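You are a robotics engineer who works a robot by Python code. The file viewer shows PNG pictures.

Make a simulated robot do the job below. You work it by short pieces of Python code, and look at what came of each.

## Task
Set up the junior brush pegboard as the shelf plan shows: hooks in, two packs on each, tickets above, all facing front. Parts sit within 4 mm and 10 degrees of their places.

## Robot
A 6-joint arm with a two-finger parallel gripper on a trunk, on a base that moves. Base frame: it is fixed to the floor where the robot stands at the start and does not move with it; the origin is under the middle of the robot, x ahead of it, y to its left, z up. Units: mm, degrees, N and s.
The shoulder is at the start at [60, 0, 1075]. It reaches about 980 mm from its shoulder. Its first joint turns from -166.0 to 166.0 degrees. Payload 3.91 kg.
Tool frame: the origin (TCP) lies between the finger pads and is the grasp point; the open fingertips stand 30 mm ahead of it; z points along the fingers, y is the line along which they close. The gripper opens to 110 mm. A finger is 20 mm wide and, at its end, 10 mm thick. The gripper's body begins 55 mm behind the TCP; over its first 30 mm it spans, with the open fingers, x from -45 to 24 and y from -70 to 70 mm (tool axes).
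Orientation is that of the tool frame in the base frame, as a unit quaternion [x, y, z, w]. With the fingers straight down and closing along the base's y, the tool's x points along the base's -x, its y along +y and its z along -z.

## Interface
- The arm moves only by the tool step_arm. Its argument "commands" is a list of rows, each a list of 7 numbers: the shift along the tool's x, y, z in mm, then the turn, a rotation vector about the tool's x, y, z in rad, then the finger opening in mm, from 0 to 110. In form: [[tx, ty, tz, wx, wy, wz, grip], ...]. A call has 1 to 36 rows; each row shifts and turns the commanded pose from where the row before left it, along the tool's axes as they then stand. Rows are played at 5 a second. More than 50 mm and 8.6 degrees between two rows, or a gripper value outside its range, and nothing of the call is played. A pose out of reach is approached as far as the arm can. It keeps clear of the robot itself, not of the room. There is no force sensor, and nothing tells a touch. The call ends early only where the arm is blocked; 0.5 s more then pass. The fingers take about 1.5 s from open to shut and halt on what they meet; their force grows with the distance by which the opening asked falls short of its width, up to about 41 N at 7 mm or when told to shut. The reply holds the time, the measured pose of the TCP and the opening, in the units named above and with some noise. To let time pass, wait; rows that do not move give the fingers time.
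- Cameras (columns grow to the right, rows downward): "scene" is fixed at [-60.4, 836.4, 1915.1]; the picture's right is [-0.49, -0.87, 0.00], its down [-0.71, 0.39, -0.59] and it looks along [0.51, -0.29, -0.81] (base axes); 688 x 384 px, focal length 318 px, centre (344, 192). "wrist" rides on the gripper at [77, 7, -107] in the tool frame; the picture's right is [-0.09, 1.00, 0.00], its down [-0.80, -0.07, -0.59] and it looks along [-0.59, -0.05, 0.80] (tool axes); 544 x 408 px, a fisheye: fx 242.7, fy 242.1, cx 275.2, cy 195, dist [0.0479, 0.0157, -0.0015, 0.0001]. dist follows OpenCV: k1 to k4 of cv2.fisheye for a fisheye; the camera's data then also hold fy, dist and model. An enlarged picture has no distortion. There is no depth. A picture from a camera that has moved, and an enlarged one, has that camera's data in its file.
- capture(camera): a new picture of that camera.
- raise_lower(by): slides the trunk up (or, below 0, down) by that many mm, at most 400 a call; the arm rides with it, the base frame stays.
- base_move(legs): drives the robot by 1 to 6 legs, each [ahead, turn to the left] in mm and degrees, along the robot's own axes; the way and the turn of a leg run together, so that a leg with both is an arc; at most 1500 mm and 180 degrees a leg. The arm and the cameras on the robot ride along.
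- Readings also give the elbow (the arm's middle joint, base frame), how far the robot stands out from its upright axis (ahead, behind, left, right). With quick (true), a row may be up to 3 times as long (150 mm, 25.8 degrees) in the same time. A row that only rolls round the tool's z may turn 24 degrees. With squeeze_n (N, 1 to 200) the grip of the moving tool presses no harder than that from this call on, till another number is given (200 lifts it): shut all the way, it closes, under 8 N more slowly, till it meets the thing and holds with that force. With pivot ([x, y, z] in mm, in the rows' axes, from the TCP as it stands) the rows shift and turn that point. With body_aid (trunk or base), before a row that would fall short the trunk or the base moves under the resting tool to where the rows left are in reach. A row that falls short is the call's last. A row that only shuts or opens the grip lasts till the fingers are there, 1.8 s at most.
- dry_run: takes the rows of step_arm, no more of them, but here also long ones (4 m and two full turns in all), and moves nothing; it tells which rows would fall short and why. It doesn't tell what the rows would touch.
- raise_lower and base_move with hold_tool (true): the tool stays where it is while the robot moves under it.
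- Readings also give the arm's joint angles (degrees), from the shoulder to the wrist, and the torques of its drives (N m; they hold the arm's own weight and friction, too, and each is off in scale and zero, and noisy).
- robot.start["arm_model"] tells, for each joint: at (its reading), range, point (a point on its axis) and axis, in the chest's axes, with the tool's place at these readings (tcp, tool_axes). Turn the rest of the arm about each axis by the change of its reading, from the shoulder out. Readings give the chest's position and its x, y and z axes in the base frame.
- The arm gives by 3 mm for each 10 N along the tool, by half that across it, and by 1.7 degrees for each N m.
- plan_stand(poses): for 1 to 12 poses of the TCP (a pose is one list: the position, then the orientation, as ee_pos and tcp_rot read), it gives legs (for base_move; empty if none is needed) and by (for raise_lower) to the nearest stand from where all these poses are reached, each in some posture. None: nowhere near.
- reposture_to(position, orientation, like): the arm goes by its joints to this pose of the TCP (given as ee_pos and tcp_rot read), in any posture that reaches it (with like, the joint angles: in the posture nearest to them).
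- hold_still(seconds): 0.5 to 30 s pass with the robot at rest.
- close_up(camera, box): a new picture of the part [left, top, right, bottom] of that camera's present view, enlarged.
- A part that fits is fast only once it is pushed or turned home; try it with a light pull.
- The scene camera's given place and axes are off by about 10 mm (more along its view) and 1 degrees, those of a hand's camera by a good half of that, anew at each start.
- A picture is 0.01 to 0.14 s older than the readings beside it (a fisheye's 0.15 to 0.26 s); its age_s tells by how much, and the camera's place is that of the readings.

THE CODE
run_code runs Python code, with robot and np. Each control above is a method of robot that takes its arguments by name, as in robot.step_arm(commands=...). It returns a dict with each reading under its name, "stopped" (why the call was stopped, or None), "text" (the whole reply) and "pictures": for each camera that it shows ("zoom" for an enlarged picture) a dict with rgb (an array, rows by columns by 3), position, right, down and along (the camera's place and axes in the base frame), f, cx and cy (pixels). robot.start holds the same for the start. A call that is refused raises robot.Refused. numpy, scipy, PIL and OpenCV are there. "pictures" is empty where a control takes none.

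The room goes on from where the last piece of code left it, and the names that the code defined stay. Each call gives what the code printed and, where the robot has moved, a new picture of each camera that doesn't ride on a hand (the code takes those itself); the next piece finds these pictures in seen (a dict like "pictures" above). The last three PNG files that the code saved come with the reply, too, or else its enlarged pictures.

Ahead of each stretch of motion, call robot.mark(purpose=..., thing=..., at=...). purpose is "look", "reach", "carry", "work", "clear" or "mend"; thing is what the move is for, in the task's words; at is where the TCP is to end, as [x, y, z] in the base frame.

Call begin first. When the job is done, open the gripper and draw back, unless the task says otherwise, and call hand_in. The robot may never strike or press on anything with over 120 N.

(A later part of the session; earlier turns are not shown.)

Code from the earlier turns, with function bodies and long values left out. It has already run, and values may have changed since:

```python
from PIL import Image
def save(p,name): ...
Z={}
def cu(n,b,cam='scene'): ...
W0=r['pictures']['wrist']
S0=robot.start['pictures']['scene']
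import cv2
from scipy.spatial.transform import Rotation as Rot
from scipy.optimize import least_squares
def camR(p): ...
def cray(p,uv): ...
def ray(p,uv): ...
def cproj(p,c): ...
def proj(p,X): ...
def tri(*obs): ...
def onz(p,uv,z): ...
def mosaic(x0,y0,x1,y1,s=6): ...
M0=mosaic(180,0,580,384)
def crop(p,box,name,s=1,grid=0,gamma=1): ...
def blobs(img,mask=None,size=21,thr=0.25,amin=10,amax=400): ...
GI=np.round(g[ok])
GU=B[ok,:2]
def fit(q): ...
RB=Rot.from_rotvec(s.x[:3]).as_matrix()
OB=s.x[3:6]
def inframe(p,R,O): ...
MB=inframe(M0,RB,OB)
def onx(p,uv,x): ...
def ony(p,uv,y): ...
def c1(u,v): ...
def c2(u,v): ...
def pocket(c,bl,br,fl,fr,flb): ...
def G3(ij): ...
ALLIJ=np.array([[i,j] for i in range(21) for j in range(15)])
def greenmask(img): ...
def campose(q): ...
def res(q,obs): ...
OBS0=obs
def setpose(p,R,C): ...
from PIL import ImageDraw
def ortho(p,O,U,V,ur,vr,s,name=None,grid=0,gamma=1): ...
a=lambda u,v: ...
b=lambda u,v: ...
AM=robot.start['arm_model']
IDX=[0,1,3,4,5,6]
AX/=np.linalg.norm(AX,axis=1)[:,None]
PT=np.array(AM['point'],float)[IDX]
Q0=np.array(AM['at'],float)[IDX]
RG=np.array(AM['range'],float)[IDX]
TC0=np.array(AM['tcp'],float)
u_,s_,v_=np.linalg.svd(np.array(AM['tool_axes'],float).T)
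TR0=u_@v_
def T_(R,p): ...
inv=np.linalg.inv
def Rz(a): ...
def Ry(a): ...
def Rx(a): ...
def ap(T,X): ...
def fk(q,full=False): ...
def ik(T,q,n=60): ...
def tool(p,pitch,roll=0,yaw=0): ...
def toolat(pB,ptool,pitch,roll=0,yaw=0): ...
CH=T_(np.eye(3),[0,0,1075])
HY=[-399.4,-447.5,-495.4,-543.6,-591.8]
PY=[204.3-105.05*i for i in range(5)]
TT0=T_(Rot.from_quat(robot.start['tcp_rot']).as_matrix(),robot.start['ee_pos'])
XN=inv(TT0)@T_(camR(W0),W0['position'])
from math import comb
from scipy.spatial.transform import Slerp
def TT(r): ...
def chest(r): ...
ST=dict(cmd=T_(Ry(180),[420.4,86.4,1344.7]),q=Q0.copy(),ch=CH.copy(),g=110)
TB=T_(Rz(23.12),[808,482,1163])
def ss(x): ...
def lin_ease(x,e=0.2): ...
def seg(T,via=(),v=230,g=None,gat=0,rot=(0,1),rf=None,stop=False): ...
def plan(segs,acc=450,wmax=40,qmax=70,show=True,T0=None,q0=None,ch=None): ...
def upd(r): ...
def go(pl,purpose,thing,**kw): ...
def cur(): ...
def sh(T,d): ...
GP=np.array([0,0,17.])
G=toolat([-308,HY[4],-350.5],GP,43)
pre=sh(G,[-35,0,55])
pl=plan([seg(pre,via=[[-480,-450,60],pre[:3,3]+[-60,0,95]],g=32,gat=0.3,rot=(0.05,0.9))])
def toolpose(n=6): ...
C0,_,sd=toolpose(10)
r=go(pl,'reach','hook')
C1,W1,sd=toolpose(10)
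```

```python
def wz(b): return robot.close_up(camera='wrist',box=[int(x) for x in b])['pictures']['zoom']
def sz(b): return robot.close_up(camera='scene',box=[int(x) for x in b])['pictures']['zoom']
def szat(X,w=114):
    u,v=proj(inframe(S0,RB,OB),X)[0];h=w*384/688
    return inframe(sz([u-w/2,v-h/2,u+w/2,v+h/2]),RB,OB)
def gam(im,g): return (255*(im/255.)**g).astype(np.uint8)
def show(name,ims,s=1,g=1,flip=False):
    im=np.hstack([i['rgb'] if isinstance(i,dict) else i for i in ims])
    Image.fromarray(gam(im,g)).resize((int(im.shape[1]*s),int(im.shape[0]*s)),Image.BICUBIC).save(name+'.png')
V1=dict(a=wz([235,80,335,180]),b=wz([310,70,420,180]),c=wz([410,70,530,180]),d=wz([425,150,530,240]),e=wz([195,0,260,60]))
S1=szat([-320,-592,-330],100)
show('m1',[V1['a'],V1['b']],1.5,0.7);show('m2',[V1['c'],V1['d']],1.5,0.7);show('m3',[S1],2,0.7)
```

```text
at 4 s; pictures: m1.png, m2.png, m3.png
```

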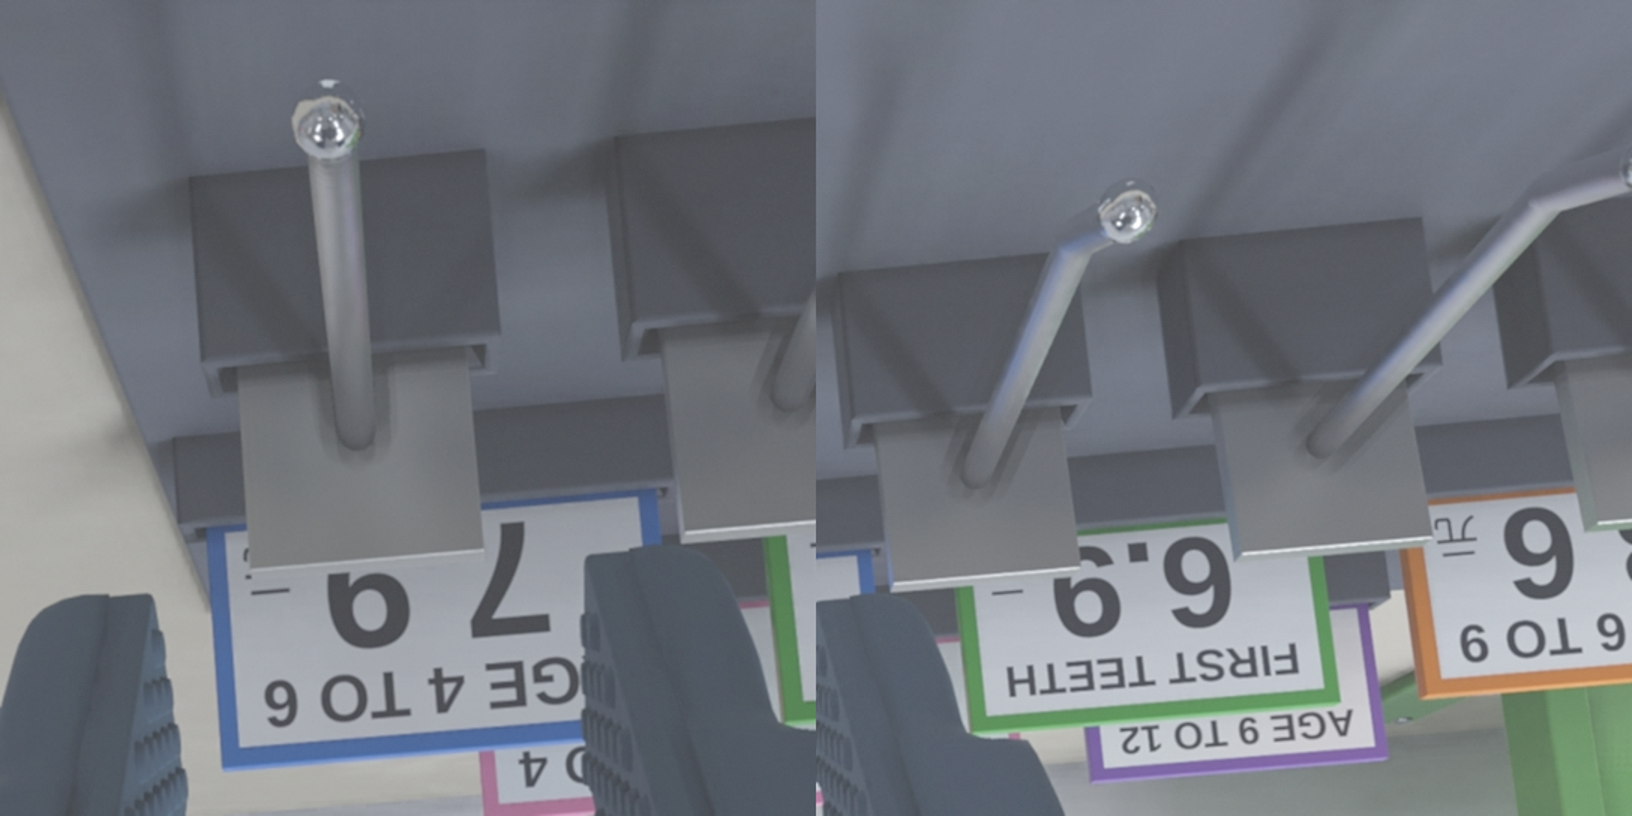

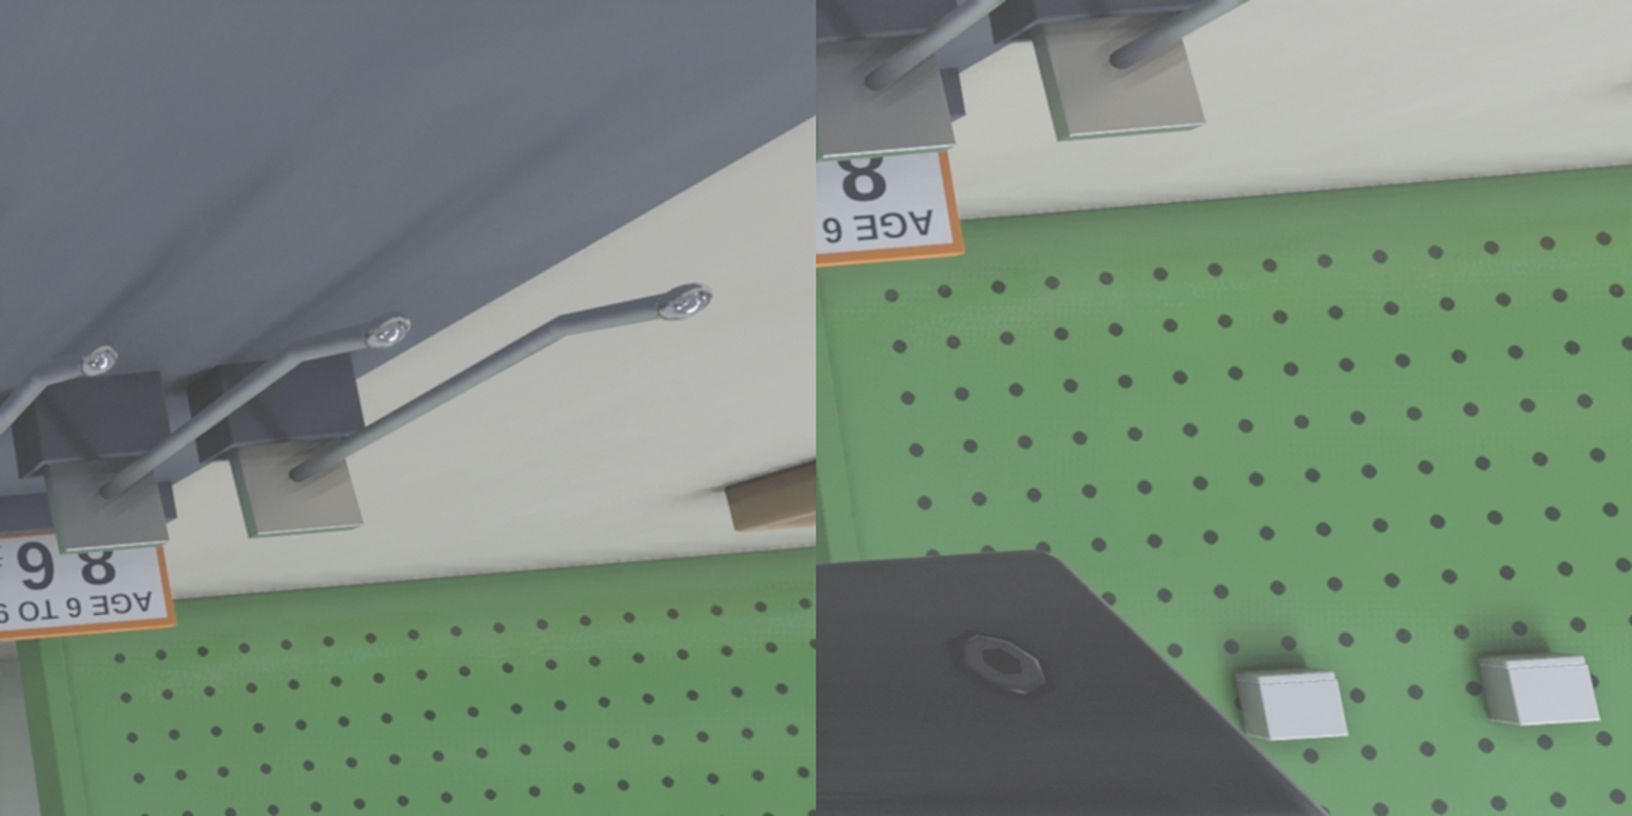

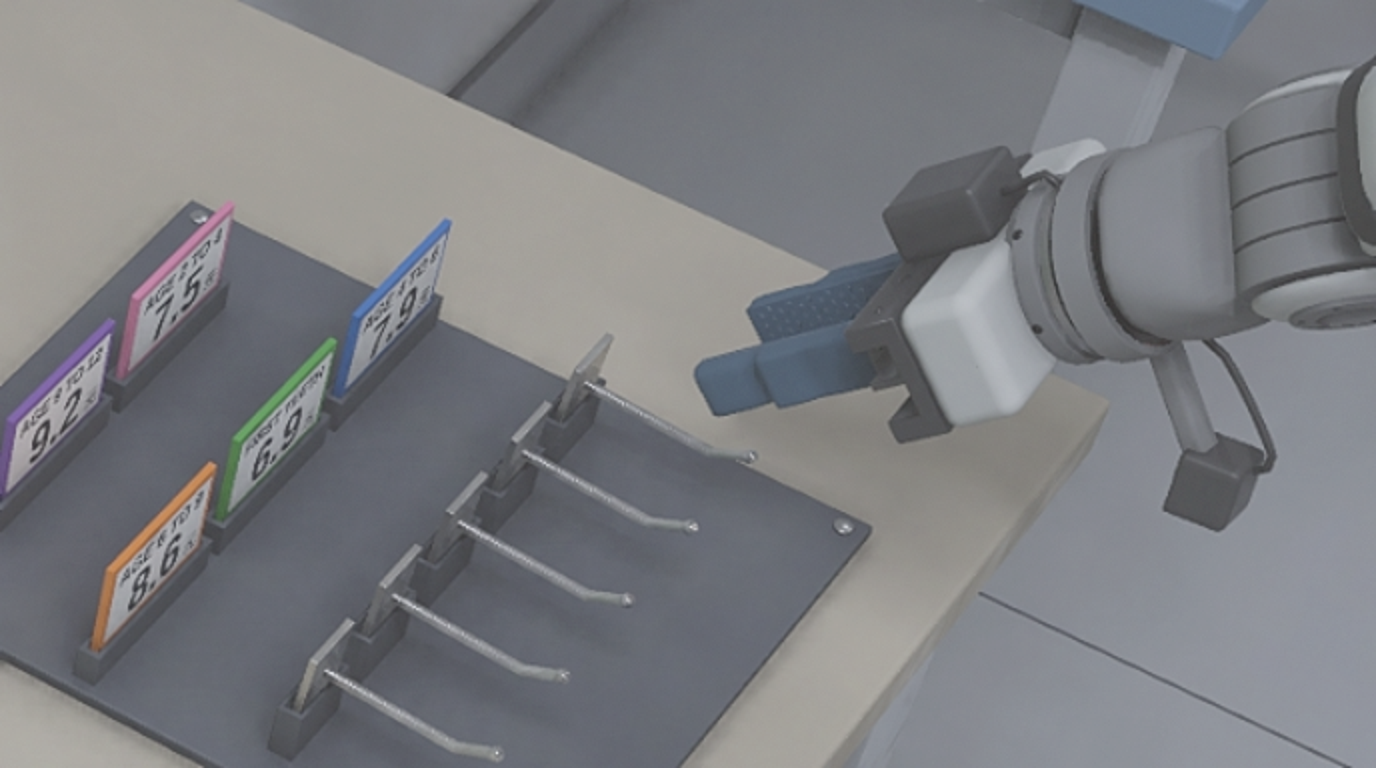

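```python
XN=T_(np.array(inv(T_(Ry(180),[0,0,0]))[:3,:3]@camR(W0)),[77,7,-107])
XH=T_(XN[:3,:3],[70,2.3,-97])
def holes(p,Cb,tol=5,size=31,amax=3000):
    b=blobs(p['rgb'],greenmask(p['rgb']),size=size,amin=8,amax=amax)
    if len(b)==0:return np.zeros((0,2)),np.zeros((0,2))
    c=ap(inv(Cb),G3(ALLIJ));pr=cproj(p,c);pr[c[:,2]<1]=1e6
    d=np.linalg.norm(b[:,None,:2]-pr[None],axis=2);k=d.argmin(1);ok=d.min(1)<tol
    return ALLIJ[k[ok]],b[ok,:2]
VIEWS={}   # name -> dict(T reading, obs list)
def dirs(p,uv): return np.array([cray(p,u) for u in np.atleast_2d(uv)])
PTS={}
def addpt(view,name,p,uv,sig=1.0): VIEWS[view]['pts'].append((name,dirs(p,uv)[0],sig/p['f']))
def addholes(view,p,ij,uv,sig=0.4): VIEWS[view]['known'].append((G3(ij),dirs(p,uv),sig/p['f']))
def readT(r,p):
    # position from the reading, orientation from the camera axes (4 decimals)
    return T_(camR(p)@XN[:3,:3].T,r['ee_pos'])
def newview(name,T): VIEWS[name]=dict(T=T,pts=[],known=[])
newview('S',None);newview('w0',readT(robot.start,W0));newview('w1',readT(ST['r'],W1))
addholes('S',M0,GI,GU,0.3)
for p,ij,uv in OBS0:addholes('w0',p,ij,uv,0.3)
Cb=inv(TB)@VIEWS['w1']['T']@XH
print(cproj(V1['d'],ap(inv(Cb),G3([20,14])))*1.5+[816,0])
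off=np.array([(891-816)/1.5,296/1.5])-cproj(V1['d'],ap(inv(Cb),G3([20,14])))[0]
pp=dict(V1['d']);pp['cx']+=off[0];pp['cy']+=off[1]
ij,uv=holes(pp,Cb,14);H_,m=cv2.findHomography(ij.astype(float),uv,cv2.RANSAC,0.7);m=m[:,0]>0;print(len(ij),m.sum())
addholes('w1',V1['d'],ij[m],uv[m],0.3)
sa=lambda u,v:(M0,(1340+u/4,720+v/4)); sb=lambda u,v:(M0,(1220+u/4,660+v/4))
wa=lambda u,v:(Z['wh'],(u/2,v/2)); wb=lambda u,v:(Z['wt'],(40+u/2.5,90+v/2.5))
L=lambda k,u,v:(V1[k],((u-(816 if k in'bd' else 0))/1.5,v/1.5))
F=[('tip1',sa(496,792),wa(698,238),L('c',686,302)),('tip2',sa(613,655),wa(486,346),L('c',389,332)),('tip3',sa(727,521),wa(283,450),L('c',98,361)),
('tip4',sa(836,394),wa(88,550),L('b',1129,211)),('tip5',sa(944,270),None,L('a',329,119)),
('bend1',sa(420,777),None,L('c',560,326)),('bend2',sa(540,645),None,L('c',291,359)),('bend3',sa(655,512),None,L('b',1541,199)),('bend4',sa(763,386),None,L('b',1072,246)),
('root4',sa(544,263),None,L('b',978,473)),('root5',sa(652,144),None,L('a',356,432)),('root3',sa(432,387),None,L('b',1322,445)),
('tfl1',sa(181,634),wa(935,513),L('c',362,524)),('tfr1',sa(249,561),wa(821,568),L('c',256,531)),
('tfl3',sa(420,372),wa(526,707),L('b',1431,537)),('tfr3',sa(481,303),wa(419,759),L('b',1243,553)),
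('tfl5',sa(645,123),wa(146,889),L('a',483,549)),('tfr5',sa(703,61),wa(48,934),L('a',250,569)),
('oTFL',sb(308,714),wb(1107,212),L('c',175,622)),('oTFR',sb(488,526),wb(779,357),L('b',1423,693)),
('gTFL',sb(530,485),wb(706,390),L('b',1340,697)),('gTFR',sb(699,308),wb(398,526),L('b',973,727)),('bTFR',sb(898,101),wb(41,682),L('a',222,767)),
('pTFL',sb(134,452),wb(1081,557),L('b',1388,756)),('pTFR',sb(309,275),wb(773,684),L('b',1090,779)),
('hb5l',None,None,L('a',486,149)),]
for n,*o in F:
    if sum(x is not None for x in o)<2:continue
    for v,x,sg in zip(('S','w0','w1'),o,(0.5,0.8,1.5)):
        if x is not None:addpt(v,n,*x,sg)
    oo=[(MB,o[0][1]),(setpose(o[2][0],Cb[:3,:3],Cb[:3,3]),o[2][1])];PTS[n]=tri(*oo)[0]
FING=[(Z['fl'],(398,110),1,-1,110),(Z['fl'],(445,250),-1,-1,110),(Z['fr'],(134,125),1,1,110),(Z['fr'],(107,268),-1,1,110),(*L('a',153,595),1,-1,32),(*L('a',584,555),1,1,32)]
def dT(x): return T_(Rot.from_rotvec(np.radians(x[:3])).as_matrix(),x[3:6])
CS=T_(camR(MB),MB['position'])
def ares(C,X,d,sg):
    c=ap(inv(C),np.atleast_2d(X));c/=np.linalg.norm(c,axis=1)[:,None];return ((c-d)/sg).ravel()
def bundle(verbose=True):
    global TB,XH,CS,MB,FP,RB,OB
    vn=[v for v in VIEWS if v!='S'];pn=list(PTS)
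    def unpack(x):
        tb=TB@dT(np.r_[0,0,x[0:4]]);xh=XH@dT(x[4:10]);cs=CS@dT(x[10:16]);fp=x[16:19]
        k=19;dv={v:x[k+6*i:k+6*i+6] for i,v in enumerate(vn)};k+=6*len(vn)
        return tb,xh,cs,fp,dv,dict(zip(pn,x[k:].reshape(-1,3)))
    def f(x):
        tb,xh,cs,fp,dv,pt=unpack(x);out=[]
        for v,V in VIEWS.items():
            C=cs if v=='S' else inv(tb)@V['T']@dT(dv[v])@xh
            for X,d,sg in V['known']:out.append(ares(C,X,d,sg))
            if V['pts']:out.append(ares(C,[pt[n] for n,_,_ in V['pts']],np.array([d for _,d,_ in V['pts']]),np.array([[s] for _,_,s in V['pts']])))
            if v!='S':out.append(dv[v]/[.1,.1,.1,.4,.4,.4])
        for p,uv,sx,sy,w in FING:out.append(ares(xh,[sx*fp[0],sy*(w/2+fp[1]),fp[2]],cray(p,uv),3/p['f']))
        out.append((fp-[9.5,0.3,30])/[1,.5,.5])
        D=inv(XN)@xh;out.append(np.degrees(Rot.from_matrix(D[:3,:3]).as_rotvec())/0.8);out.append(D[:3,3]/10)
        return np.concatenate(out)
    x0=np.r_[np.zeros(16),9.5,0.3,30,np.zeros(6*len(vn)),np.ravel([PTS[n] for n in pn])]
    s=least_squares(f,x0,loss='soft_l1',f_scale=2,x_scale='jac',max_nfev=40)
    TB,XH,CS,FP,dv,pt=unpack(s.x);PTS.update(pt);MB=setpose(M0,CS[:3,:3],CS[:3,3])
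    RB=camR(S0)@CS[:3,:3].T;OB=S0['position']-RB@CS[:3,3]
    for v in vn:VIEWS[v]['C']=inv(TB)@VIEWS[v]['T']@dT(dv[v])@XH
    sd=np.sqrt(np.diag(np.linalg.pinv(s.jac.T@s.jac)))
    print('rms',np.sqrt(np.mean(s.fun**2)).round(2),'TB',TB[:3,3],np.degrees(np.arctan2(TB[1,0],TB[0,0])).round(2),'sd',sd[:4])
    print('XH',XH[:3,3],np.degrees(Rot.from_matrix(XH[:3,:3]@XN[:3,:3].T).as_rotvec()),'sd',sd[4:10],'finger',FP)
    for v in vn:print(v,dv[v])
bundle()
for n in PTS:print(n,PTS[n])
print('tool now in B',(VIEWS['w1']['C']@inv(XH))[:3,3],cur()[:3,3])
```

```text
[[904.18 302.87]]
119 107
rms 0.31 TB [ 808.36  478.08 1165.85] 22.69 sd [0.1  0.73 0.78 0.64]
XH [ 72.4    1.61 -99.94] [-0.34 -0.52  0.33] sd [0.08 0.11 0.08 0.33 0.39 0.8 ] finger [ 9.51  1.15 29.7 ]
w0 [ 0.06 -0.05  0.05 -0.17 -0.07 -0.28]
w1 [-0.09  0.05 -0.03  0.3   0.13  0.09]
tip1 [-345.77 -399.19 -345.59]
tip2 [-345.95 -447.25 -345.22]
tip3 [-345.97 -495.38 -344.98]
tip4 [-346.03 -543.23 -345.25]
tip5 [-346.18 -591.17 -345.44]
bend1 [-330.11 -398.84 -351.72]
bend2 [-330.55 -446.99 -351.58]
bend3 [-330.66 -495.63 -351.52]
bend4 [-330.36 -543.34 -351.48]
root4 [-277.92 -542.83 -348.21]
root5 [-277.56 -591.26 -348.48]
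root3 [-277.82 -495.   -347.99]
tfl1 [-278.48 -386.08 -333.62]
tfr1 [-278.54 -412.28 -333.59]
tfl3 [-278.66 -482.12 -333.48]
tfr3 [-278.71 -508.05 -333.23]
tfl5 [-278.66 -578.24 -333.39]
tfr5 [-278.9  -604.   -333.44]
oTFL [-201.56 -374.16 -327.41]
oTFR [-201.36 -444.39 -327.56]
gTFL [-201.58 -460.39 -327.61]
gTFR [-201.51 -530.16 -327.66]
bTFR [-201.6  -615.9  -327.41]
pTFL [-131.84 -417.13 -327.12]
pTFR [-131.21 -487.42 -327.72]
tool now in B [-349.28 -591.02 -287.13] [-349.83 -590.68 -286.76]
at 4 s; pictures: none, as the robot has not moved
```

```python
HY=[-399.1,-447.1,-495.2,-543.2,-591.2]
def hookB(i): return T_(Ry(-3.5),[-277.8,HY[i],-348.3])
def hookgrip(i,pitch): return toolat(ap(hookB(i),[-31,0,0]),GP,pitch)
def hookput(j,HT,dz=0,dx=0,lean=-0.7): return T_(Ry(lean),[-6.3+dx,PY[j],-133+dz])@inv(HT)
G=hookgrip(4,37.5);HT=inv(G)@hookB(4)
for dz in(0,38):print(ik(inv(CH)@TB@hookput(0,HT,dz),[-50,60,40,-30,40,40]))
pl=plan([seg(G,via=[G[:3,3]+[-8,0,25]],v=110,rot=(0,0.7))])
r=go(pl,'reach','hook')
def grip(g,purpose,thing,**kw):
    robot.mark(purpose=purpose,thing=thing,at=[float(round(x,1)) for x in ST['cmd'][:3,3]])
    r=robot.step_arm(commands=[[0,0,0,0,0,0,g]],**kw);upd(r);ST['g']=g
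    print('grip',r['gripper_width'],r['stopped'],'err',ap(inv(TB),r['ee_pos'])-cur()[:3,3]);return r
a=wz([215,80,355,220]);S2=szat([-310,-592,-345],80)
show('m1',[a],1.5,0.7);show('m2',[S2],1.5,0.7)
```

```text
(array([-50.79,  68.38,  29.21, -33.03,  41.2 ,  45.12]), np.float64(0.0025131764510550104))
(array([-50.79,  68.91,  22.28, -29.58,  46.67,  40.32]), np.float64(0.03375517132388946))
rows 5 ikerr 0.0 qend [  26.   59.   90.  103.   37. -141.] margin [137.  59.  53.  61.  77.  31.] min|J6| 34
reach t 5.5 B [-323.48 -591.47 -341.15] err [-1.25 -0.27 -1.31] [-0.06 -0.15  0.05] w 32.0 q [  26.   59.   90.  103.   38. -141.]
at 6 s; pictures: scene, m1.png, m2.png
```

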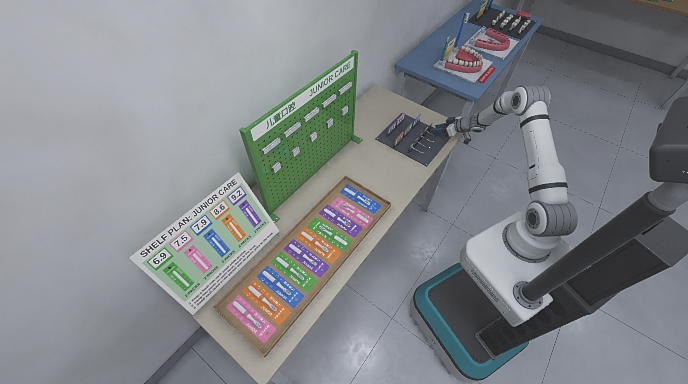

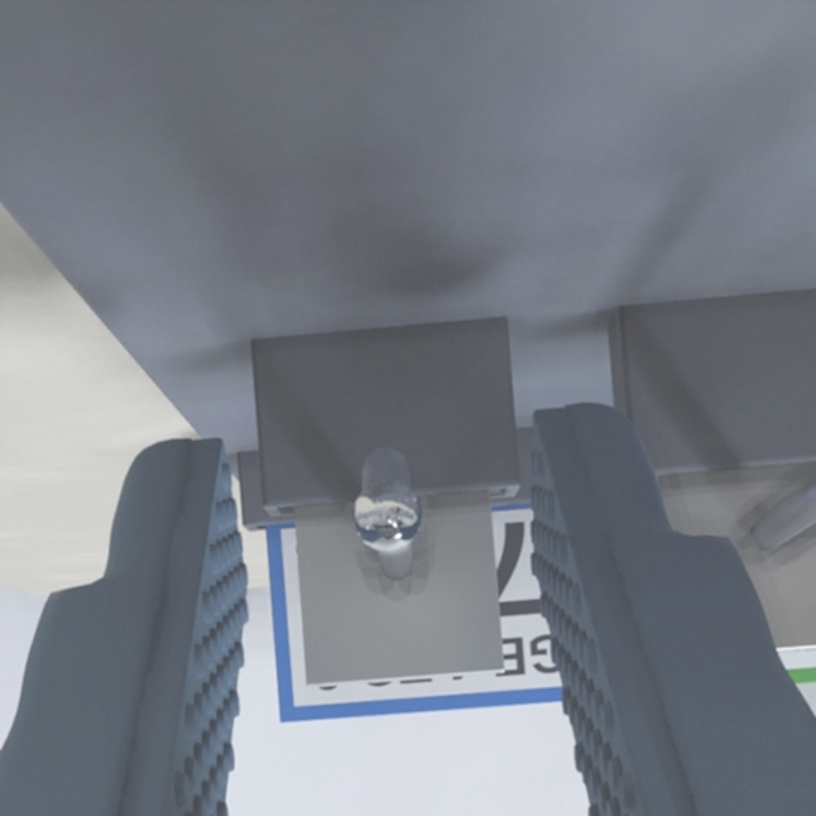

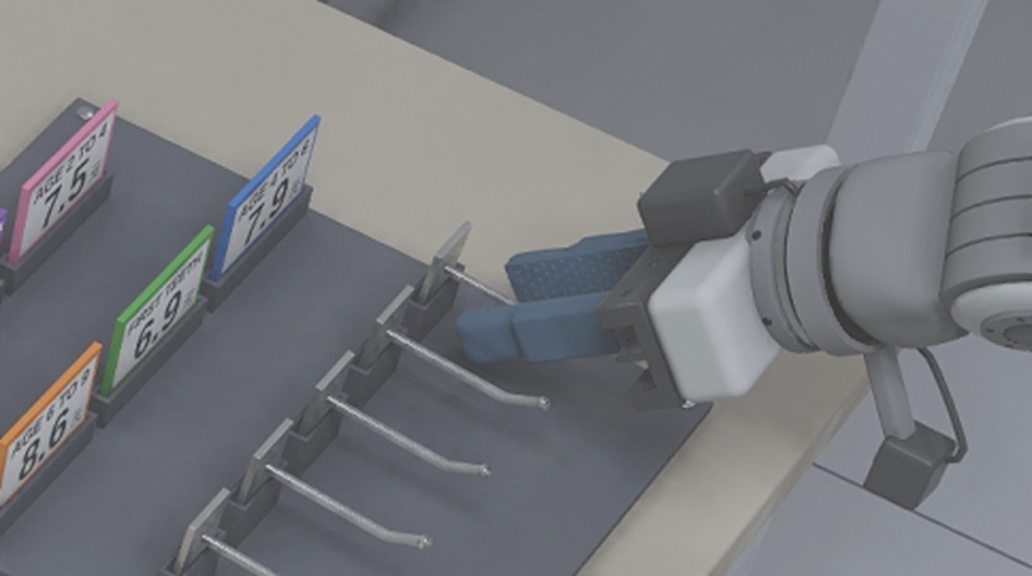

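```python
def hookmodel():
    pl_=np.array([[0,13,15],[0,-13,15],[0,-13,-29],[0,13,-29],[0,13,15]])
    bk=pl_+[3,0,0]
    rod=np.array([[0,0,0],[-52.8,0,0],[-68,0,7.1]])
    return [pl_,bk,rod]
def overlay(p,lines,s=2,col=(255,0,0),g=0.7,base=None):
    I=base if base is not None else Image.fromarray(gam(p['rgb'],g)).resize((int(p['rgb'].shape[1]*s),int(p['rgb'].shape[0]*s)),Image.BICUBIC)
    d=ImageDraw.Draw(I)
    for l in lines:
        uv=proj(p,l)*s-0.5;d.line([tuple(x) for x in uv],fill=col,width=1)
    return I
def wB(p,T):
    C=inv(TB)@T@XH;return setpose(p,C[:3,:3],C[:3,3])
r0=ST['r'];Tm=readT(r0,a)
overlay(wB(a,Tm),[ap(hookB(4),l) for l in hookmodel()],1.5).save('m1.png')
r=grip(0,'reach','hook')
a2=wz([215,80,355,220]);Tm2=readT(r,a2)
overlay(wB(a2,Tm2),[ap(hookB(4),l) for l in hookmodel()],1.5).save('m2.png')
print(r['text'])
```

```text
grip 2.9 None err [-1.18 -0.09 -1.61]
t: 6.9
ee_pos: [738.1, -192.2, 824.4]
tcp_rot: [-0.177, 0.879, 0.087, 0.435]
gripper_width: 2.9
joint angles: [25.8, 59.3, 0.0, 89.6, 103.1, 37.7, -140.8]
joint torques: [0.14, -26.81, 0.43, -4.58, 0.43, 0.7, 0.01]
elbow: [389.2, -158.9, 1248.2]
joints allow a turn about the tool's z of: [310.0, -30.0]
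trunk travel left (down, up): [-500.0, 110.0]
robot x, y, heading: [0.7, 0.6, 0.3]
stands out: [770.0, 260.0, 266.0, 319.0]
chest position: [1.0, -1.1, 1075.2]
chest axes: [[1.0, 0.0, -0.0002], [0.0, 1.0, 0.0], [0.0002, 0.0, 1.0]]
at 7 s; pictures: scene, m1.png, m2.png
```

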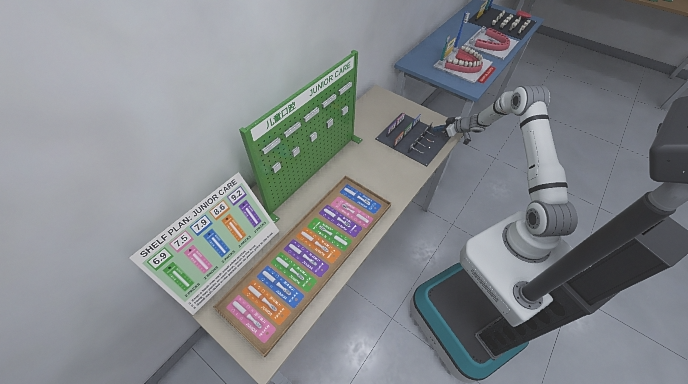

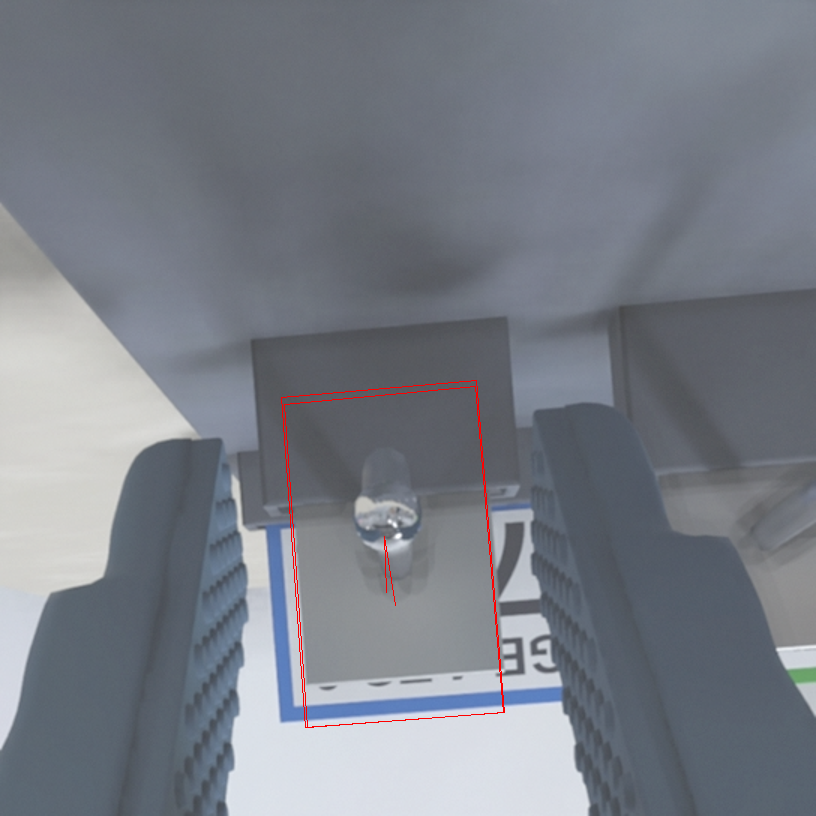

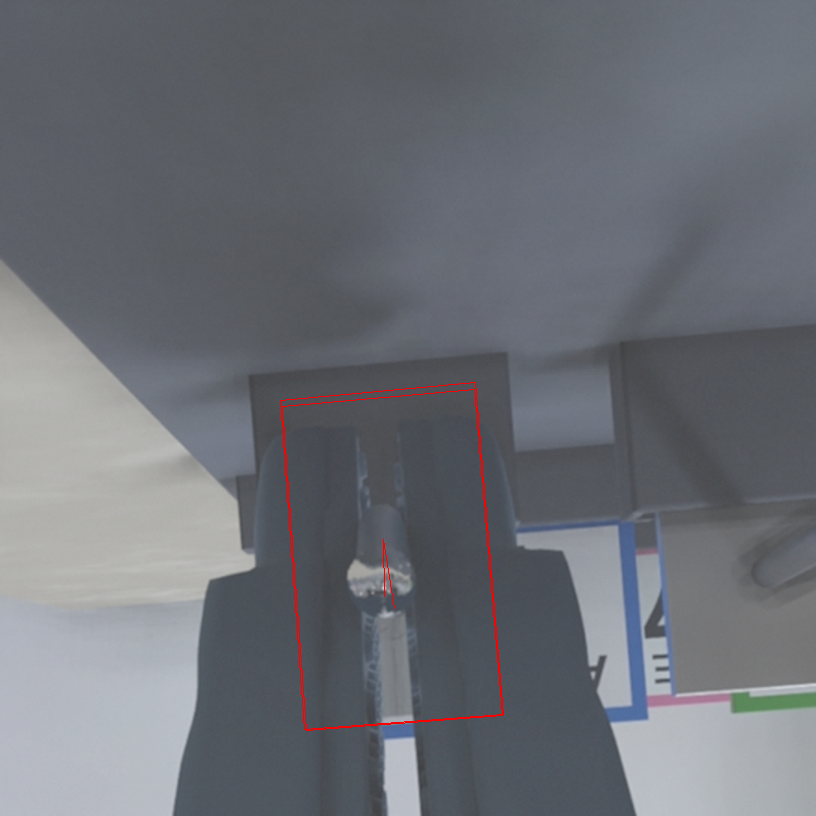

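```python
import time
def settle():
    r=robot.hold_still(seconds=0.5);upd(r)
    p=robot.capture(camera='wrist')['pictures']['wrist'];ST['W']=p;ST['Tm']=readT(r,p)
    print('settled err',(inv(TB)@ST['Tm'])[:3,3]-cur()[:3,3],np.degrees(Rot.from_matrix(ST['Tm'][:3,:3]@ST['cmd'][:3,:3].T).as_rotvec()))
    return ST['Tm']
HT=inv(inv(TB)@Tm2)@hookB(4)
up=sh(cur(),[0,0,32]);E=hookput(0,HT,38,-4)
pl=plan([seg(up,v=70),seg(E,via=[up[:3,3]+[0,0,150],[-330,-100,-70],E[:3,3]+[-130,0,15]],rot=(0.1,0.9))])
r=go(pl,'carry','hook')
Tm=settle()
a=wz([215,80,355,220]);S2=szat([-20,204,-115],60)
HB=inv(TB)@Tm@HT
def pocketmodel(y,z=-137.2,w=32.6,h=27):
    t=np.array([[0,y+w/2,z],[-9.6,y+w/2,z],[-9.6,y-w/2,z],[0,y-w/2,z],[0,y+w/2,z]])
    return [t,np.array([[-9.6,y+w/2,z],[-9.6,y+w/2,z-h],[-9.6,y-w/2,z-h],[-9.6,y-w/2,z]])]
ln=[ap(HB,l) for l in hookmodel()]+pocketmodel(PY[0])
overlay(wB(a,Tm),ln,1.5).save('m1.png');overlay(S2,ln,2).save('m2.png')
Image.fromarray(ST['W']['rgb']).resize((1088,816),Image.LANCZOS).save('w.png')
```

```text
rows 30 ikerr 0.0 qend [ -51.   66.   28.  328.   44. -317.] margin [ 112.   52.   25. -164.   71. -145.] min|J6| 9
Traceback (most recent call last):
  File "code23", line 10, in <module>
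    r=go(pl,'carry','hook')
  File "code17", line 55, in go
    assert pl['err']<2 and pl['marg'].min()>1,(pl['err'],pl['marg'])
           ^^^^^^^^^^^^^^^^^^^^^^^^^^^^^^^^^^
AssertionError: (np.float64(0.04958175472956389), array([ 112.08,   51.92,   25.39, -164.15,   71.07, -144.65]))
at 7 s; pictures: none, as the robot has not moved
```

```python
def bump(A,Bt,deg,peak=0.5):
    sl=Slerp([0,1],Rot.from_matrix([A[:3,:3],Bt[:3,:3]]));k=np.log(0.5)/np.log(peak)
    return lambda x: Ry(deg*np.sin(np.pi*np.clip(x,0,1)**k)**2)@sl(float(np.clip(x,0,1))).as_matrix()
for dg in (10,15,20):
    pl=plan([seg(up,v=70),seg(E,via=[up[:3,3]+[0,0,150],[-200,-250,-60],E[:3,3]+[-110,-20,15]],rf=bump(up,E,dg,0.4))])
pl=plan([seg(up,v=70),seg(E,via=[up[:3,3]+[0,0,150],[-200,-250,-60],E[:3,3]+[-110,-20,15]],rf=bump(up,E,15,0.4))])
print(pl['Qs'][::12].round(0));print(np.array([t[:3,3] for t in pl['Ts']])[::2].round(0))
print(robot.dry_run(commands=pl['rows'])['text'])
```

```text
rows 29 ikerr 0.0 qend [-51.  66.  28. -32.  44.  43.] margin [113.  52.  26.  61.  71.  31.] min|J6| 9
rows 27 ikerr 0.0 qend [-51.  66.  28. -32.  44.  43.] margin [113.  52.  26.  61.  71.  31.] min|J6| 13
rows 28 ikerr 0.0 qend [-51.  66.  28. -32.  44.  43.] margin [113.  52.  26.  61.  71.  31.] min|J6| 16
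rows 27 ikerr 0.0 qend [-51.  66.  28. -32.  44.  43.] margin [113.  52.  26.  61.  71.  31.] min|J6| 13
[[  26.   59.   90.  103.   37. -141.]
 [  26.   55.   91.  100.   37. -137.]
 [  23.   47.   96.   96.   35. -130.]
 [  17.   39.  100.   92.   29. -121.]
 [  10.   34.  102.   76.   22. -100.]
 [   2.   30.  102.   52.   19.  -70.]
 [  -6.   28.  101.   32.   18.  -44.]
 [ -14.   27.  100.   18.   17.  -24.]
 [ -22.   27.   99.    2.   15.   -3.]
 [ -29.   29.   96.  -20.   13.   24.]
 [ -36.   32.   92.  -42.   15.   50.]
 [ -42.   36.   84.  -50.   19.   62.]
 [ -48.   44.   71.  -47.   26.   61.]
 [ -51.   55.   50.  -39.   35.   53.]]
[[-322. -591. -340.]
 [-322. -591. -317.]
 [-320. -585. -274.]
 [-302. -528. -209.]
 [-280. -451. -167.]
 [-263. -387. -143.]
 [-244. -314. -123.]
 [-222. -227. -105.]
 [-201. -141.  -93.]
 [-183.  -71.  -86.]
 [-160.   13.  -80.]
 [-132.  100.  -78.]
 [ -91.  180.  -81.]
 [ -60.  203.  -85.]]
every row is in reach
at 7 s; pictures: scene
```

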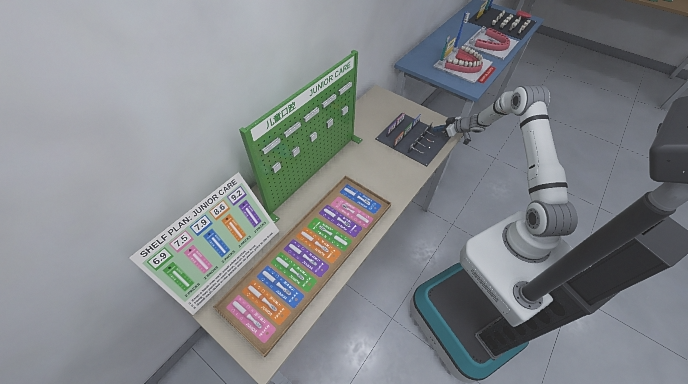

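```python
pl=plan([seg(up,v=70),seg(E,via=[up[:3,3]+[0,0,150],[-180,-250,-60],E[:3,3]+[-100,-20,15]],rf=bump(up,E,20,0.45))])
r=go(pl,'carry','hook')
Tm=settle()
a=wz([215,80,355,220]);S2=szat([-20,204,-115],60)
HB=inv(TB)@Tm@HT
def pocketmodel(y,z=-137.2,w=32.6,h=27):
    t=np.array([[0,y+w/2,z],[-9.6,y+w/2,z],[-9.6,y-w/2,z],[0,y-w/2,z],[0,y+w/2,z]])
    return [t,np.array([[-9.6,y+w/2,z],[-9.6,y+w/2,z-h],[-9.6,y-w/2,z-h],[-9.6,y-w/2,z]])]
ln=[ap(HB,l) for l in hookmodel()]+pocketmodel(PY[0])
overlay(wB(a,Tm),ln,1.5).save('m1.png');overlay(S2,ln,2).save('m2.png')
Image.fromarray(ST['W']['rgb']).resize((1088,816),Image.LANCZOS).save('w.png')
```

```text
rows 28 ikerr 0.0 qend [-51.  66.  28. -32.  44.  43.] margin [113.  52.  26.  61.  71.  31.] min|J6| 18
carry t 13.1 B [-56.04 204.68 -86.35] err [-0.52  0.47 -0.42] [0.19 0.07 0.11] w 2.9 q [-51.  66.  28. -32.  44.  43.]
settled err [-0.43  0.43 -0.32] [ 0.02  0.22 -0.06]
at 14 s; pictures: scene, m1.png, m2.png, w.png
```

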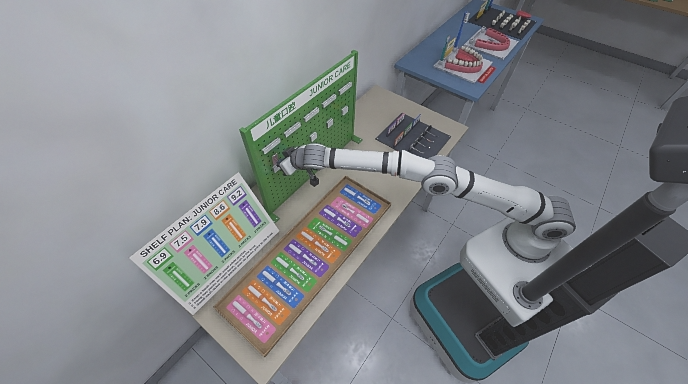

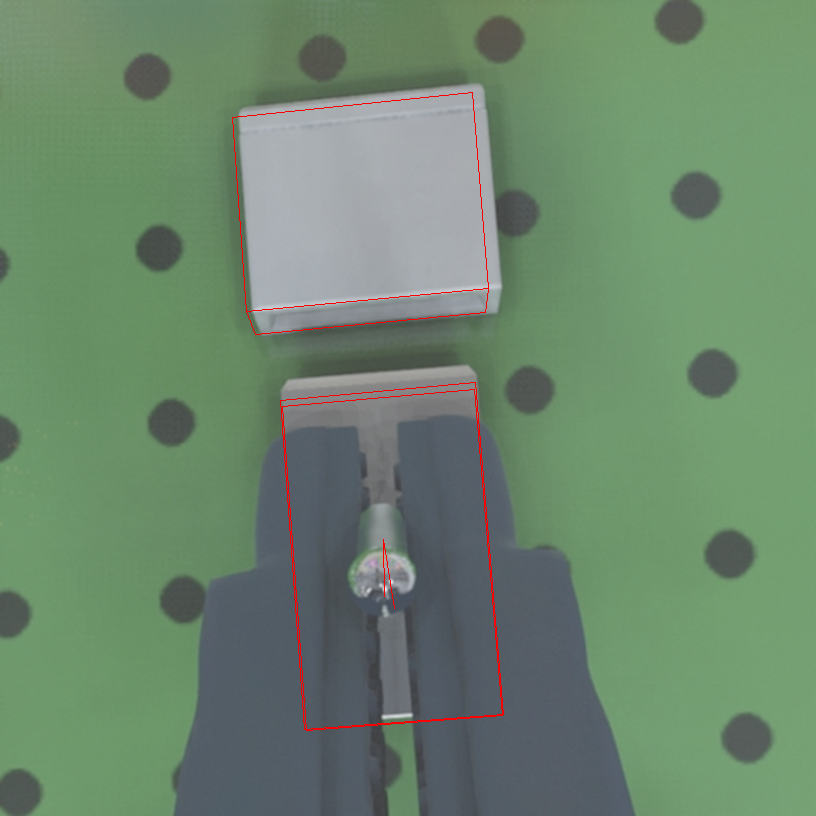

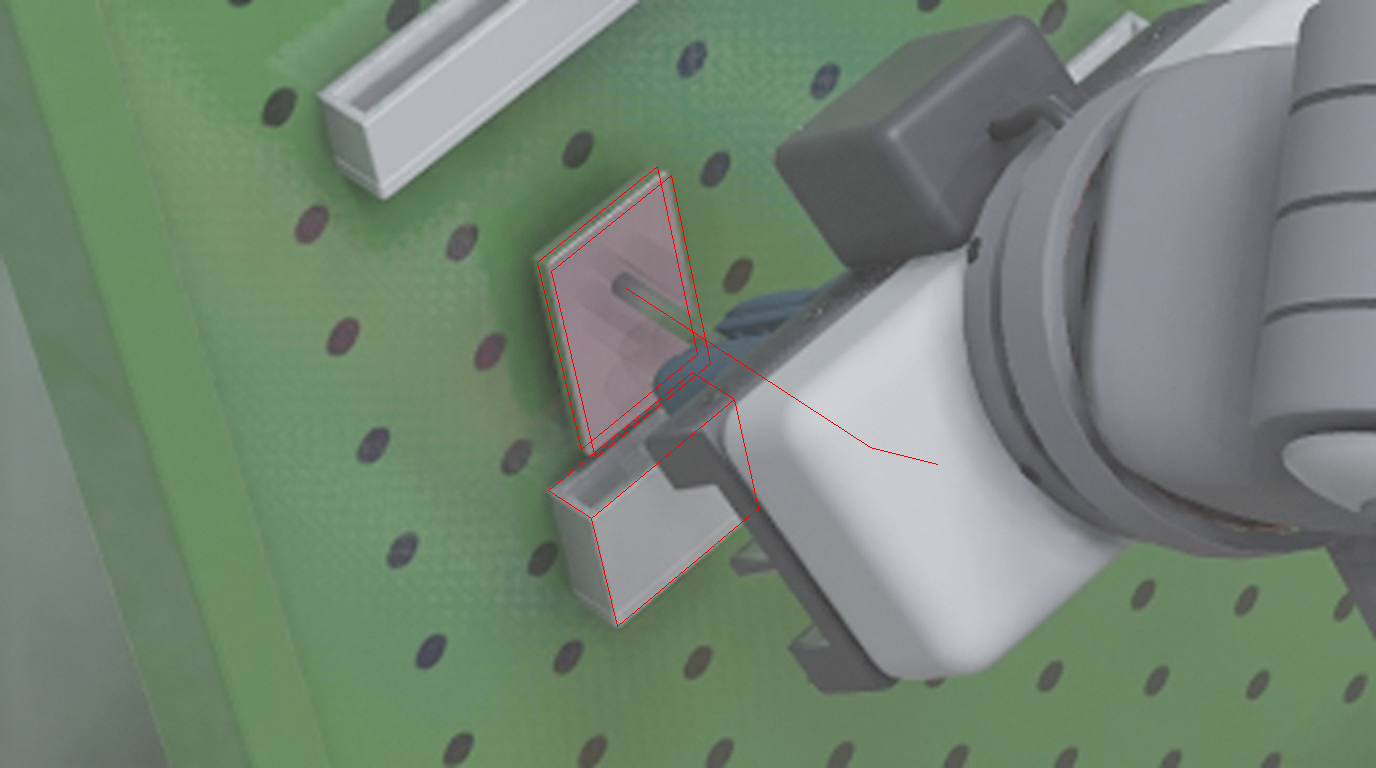

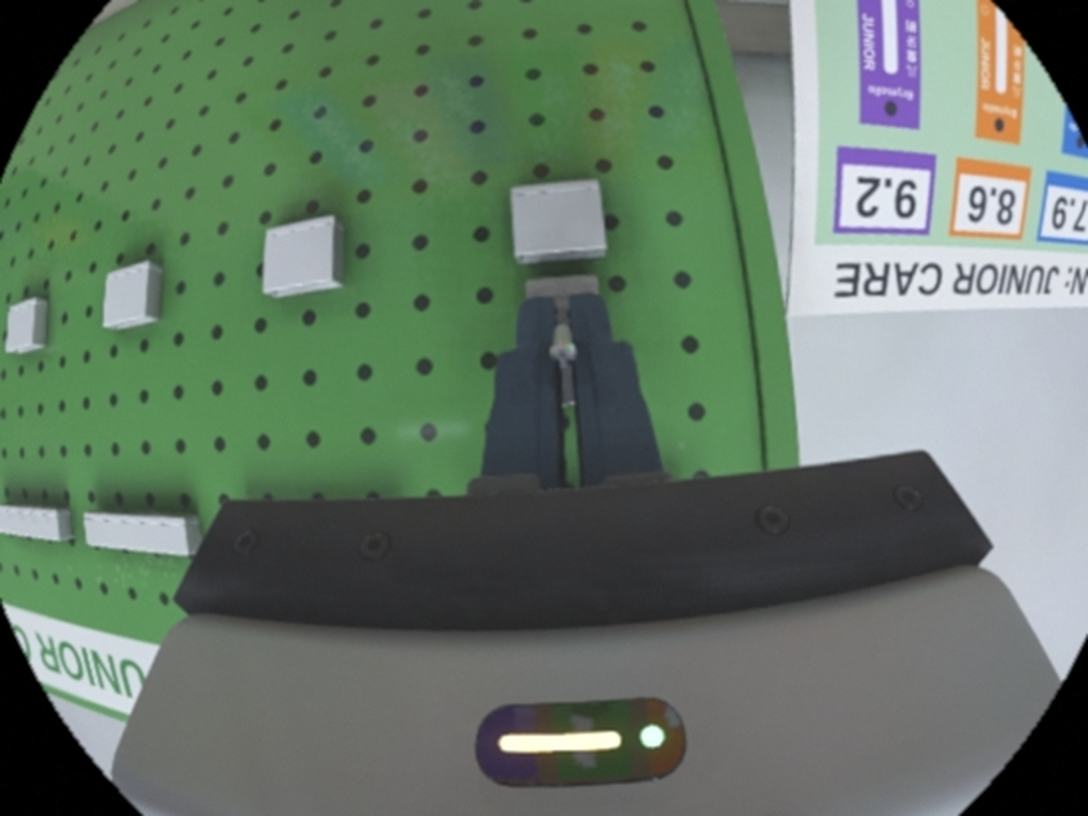

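```python
def pnp(known,C0):
    def f(x): return np.concatenate([ares(C0@dT(x),X,d,sg) for X,d,sg in known])
    s=least_squares(f,np.zeros(6),loss='soft_l1',f_scale=1.5);return C0@dT(s.x),np.sqrt(np.mean(s.fun**2))
def locate(name=None,boxes=([120,20,400,250],),verbose=True):
    Tm=ST['Tm'];Cb=inv(TB)@Tm@XH;pics=[ST['W']]+[wz(b) for b in boxes]
    for it in range(2):
        known=[];n=0
        for k,p in enumerate(pics):
            sc=p['f']/243
            b=blobs(p['rgb'],greenmask2(p['rgb'],int(9*sc)),size=int(21*sc),amin=4,amax=200*sc*sc)
            if len(b)==0:continue
            c=ap(inv(Cb),G3(ALLIJ));pr=cproj(p,c);pr[c[:,2]<1]=1e6
            d=np.linalg.norm(b[:,None,:2]-pr[None],axis=2);kk=d.argmin(1);ok=d.min(1)<(3.5*sc if it==0 else 0.5*sc**0.5)
            if ok.sum():known.append((G3(ALLIJ[kk[ok]]),dirs(p,b[ok,:2]),0.4/p['f']));n+=ok.sum()
        Cb,rms=pnp(known,Cb)
    Tt=Cb@inv(XH);D=inv(TB)@Tm
    if verbose:print('holes',n,'rms %.2f'%rms,'tool seen - read',Tt[:3,3]-D[:3,3],np.degrees(Rot.from_matrix(Tt[:3,:3]@D[:3,:3].T).as_rotvec()))
    if name:newview(name,Tm);VIEWS[name]['known']=[(X[::3],d[::3],sg) for X,d,sg in known]
    ST['C']=Cb;return Cb
def greenmask2(img,k):
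    m=cv2.medianBlur(img.copy(),(2*k)|1).astype(int)
    g=((m[...,1]>m[...,0]*1.15)&(m[...,1]>m[...,2]*1.15))
    return g
Cb=locate('w2')
aB=setpose(a,Cb[:3,:3],Cb[:3,3])
print('plate bottom left',tri((aB,(475/1.5,371/1.5)),(S2,(593/2,452/2))))
print('root',onx(S2,(623/2,287/2),-10),'top left front',ony(S2,(547/2,268/2),PY[0]+12),'top right front',ony(S2,(671/2,176/2),PY[0]-14))
for uv in[(242,108),(483,85),(250,311),(500,287)]:print('pocket',onx(aB,np.array(uv)/1.5,-9.6))
for uv in[(281,391),(477,375),(289,380),(469,365),(397,716)]:print('plate',onx(aB,np.array(uv)/1.5,-9.8))
print('pred',HB[:3,3],(Cb@inv(XH)@HT)[:3,3])
bundle()
```

```text
holes 219 rms 0.21 tool seen - read [ 2.53 -0.24 -0.05] [-0.07 -0.09 -0.19]
plate bottom left (array([  -8.55,  216.87, -125.58]), [0.4, 0.4])
root [-10.   204.78 -95.52] top left front [ -7.8  216.3  -82.86] top right front [ -8.82 190.3  -83.07]
pocket [  -9.6   189.17 -164.04]
pocket [  -9.6   221.35 -163.74]
pocket [  -9.6   188.25 -136.39]
pocket [  -9.6   221.33 -136.39]
plate [  -9.8   191.59 -125.23]
plate [  -9.8   217.37 -124.95]
plate [  -9.8   192.76 -126.59]
plate [  -9.8   216.44 -126.37]
plate [ -9.8  203.48 -81.36]
pred [-10.76 204.7  -95.47] [ -8.21 204.3  -95.45]
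rms 0.31 TB [ 807.4   478.51 1165.29] 22.84 sd [0.04 0.62 0.38 0.44]
XH [ 72.19   1.45 -99.04] [-0.36 -0.55  0.24] sd [0.06 0.07 0.06 0.26 0.34 0.65] finger [ 9.49  0.98 29.99]
w0 [ 0.08 -0.02 -0.01  0.05 -0.5  -0.62]
w1 [-0.18  0.07 -0.05  0.41  0.05  0.13]
w2 [ 0.05 -0.05  0.05 -0.13  0.36  0.41]
at 14 s; pictures: 094_zoom.png
```

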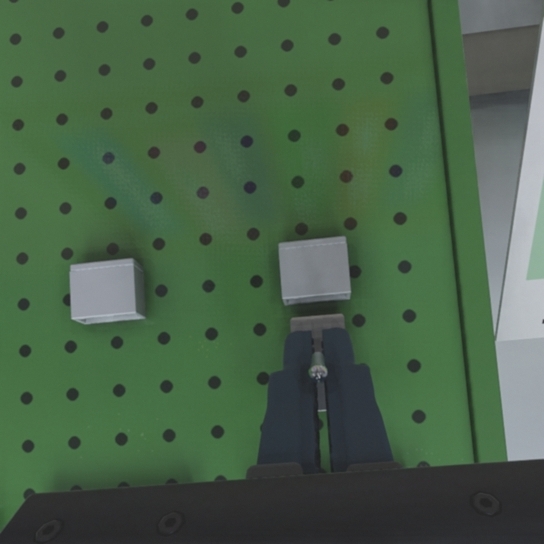

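```python
def hookmodel():
    pl_=np.array([[0,13,15],[0,-13,15],[0,-13,-31],[0,13,-31],[0,13,15]])
    return [pl_,pl_+[3,0,0],np.array([[0,0,0],[-52.8,0,0],[-68,0,7.1]])]
PY=[204.6-105.05*i for i in range(5)]
A=cur();m=sh(A,[1.8,0.3,-7]);E=sh(A,[1.8,0.3,-34.8])
pl=plan([seg(m,via=[A[:3,3]+[1.8,0.3,-1]],v=30),seg(E,v=35)])
r=go(pl,'carry','hook')
Tm=settle();print(ST['r']['joint torques'])
Cb=locate();HB=Cb@inv(XH)@HT;print(HB[:3,3])
a=wz([215,80,355,220]);S2=szat([-20,204,-135],60)
ln=[ap(HB,l) for l in hookmodel()]+pocketmodel(PY[0])
overlay(setpose(a,Cb[:3,:3],Cb[:3,3]),ln,1.5).save('m1.png');overlay(S2,[],2).save('m2.png')
```

```text
rows 6 ikerr 0.0 qend [-51.  67.  32. -34.  40.  47.] margin [113.  51.  26. 130.  71. 125.] min|J6| 40
carry t 15.1 B [ -52.62  205.32 -118.29] err [-0.16  1.43  1.88] [0.25 0.06 0.26] w 2.9 q [-51.  67.  32. -34.  40.  46.]
settled err [-0.16  1.43  1.88] [ 0.02  0.01 -0.03]
[2.16, -29.71, 0.3, -7.35, -0.48, -0.18, 0.04]
holes 234 rms 0.20 tool seen - read [-0.24 -0.71 -0.37] [0.06 0.02 0.05]
[  -7.65  204.61 -127.74]
at 16 s; pictures: scene, m1.png, m2.png
```

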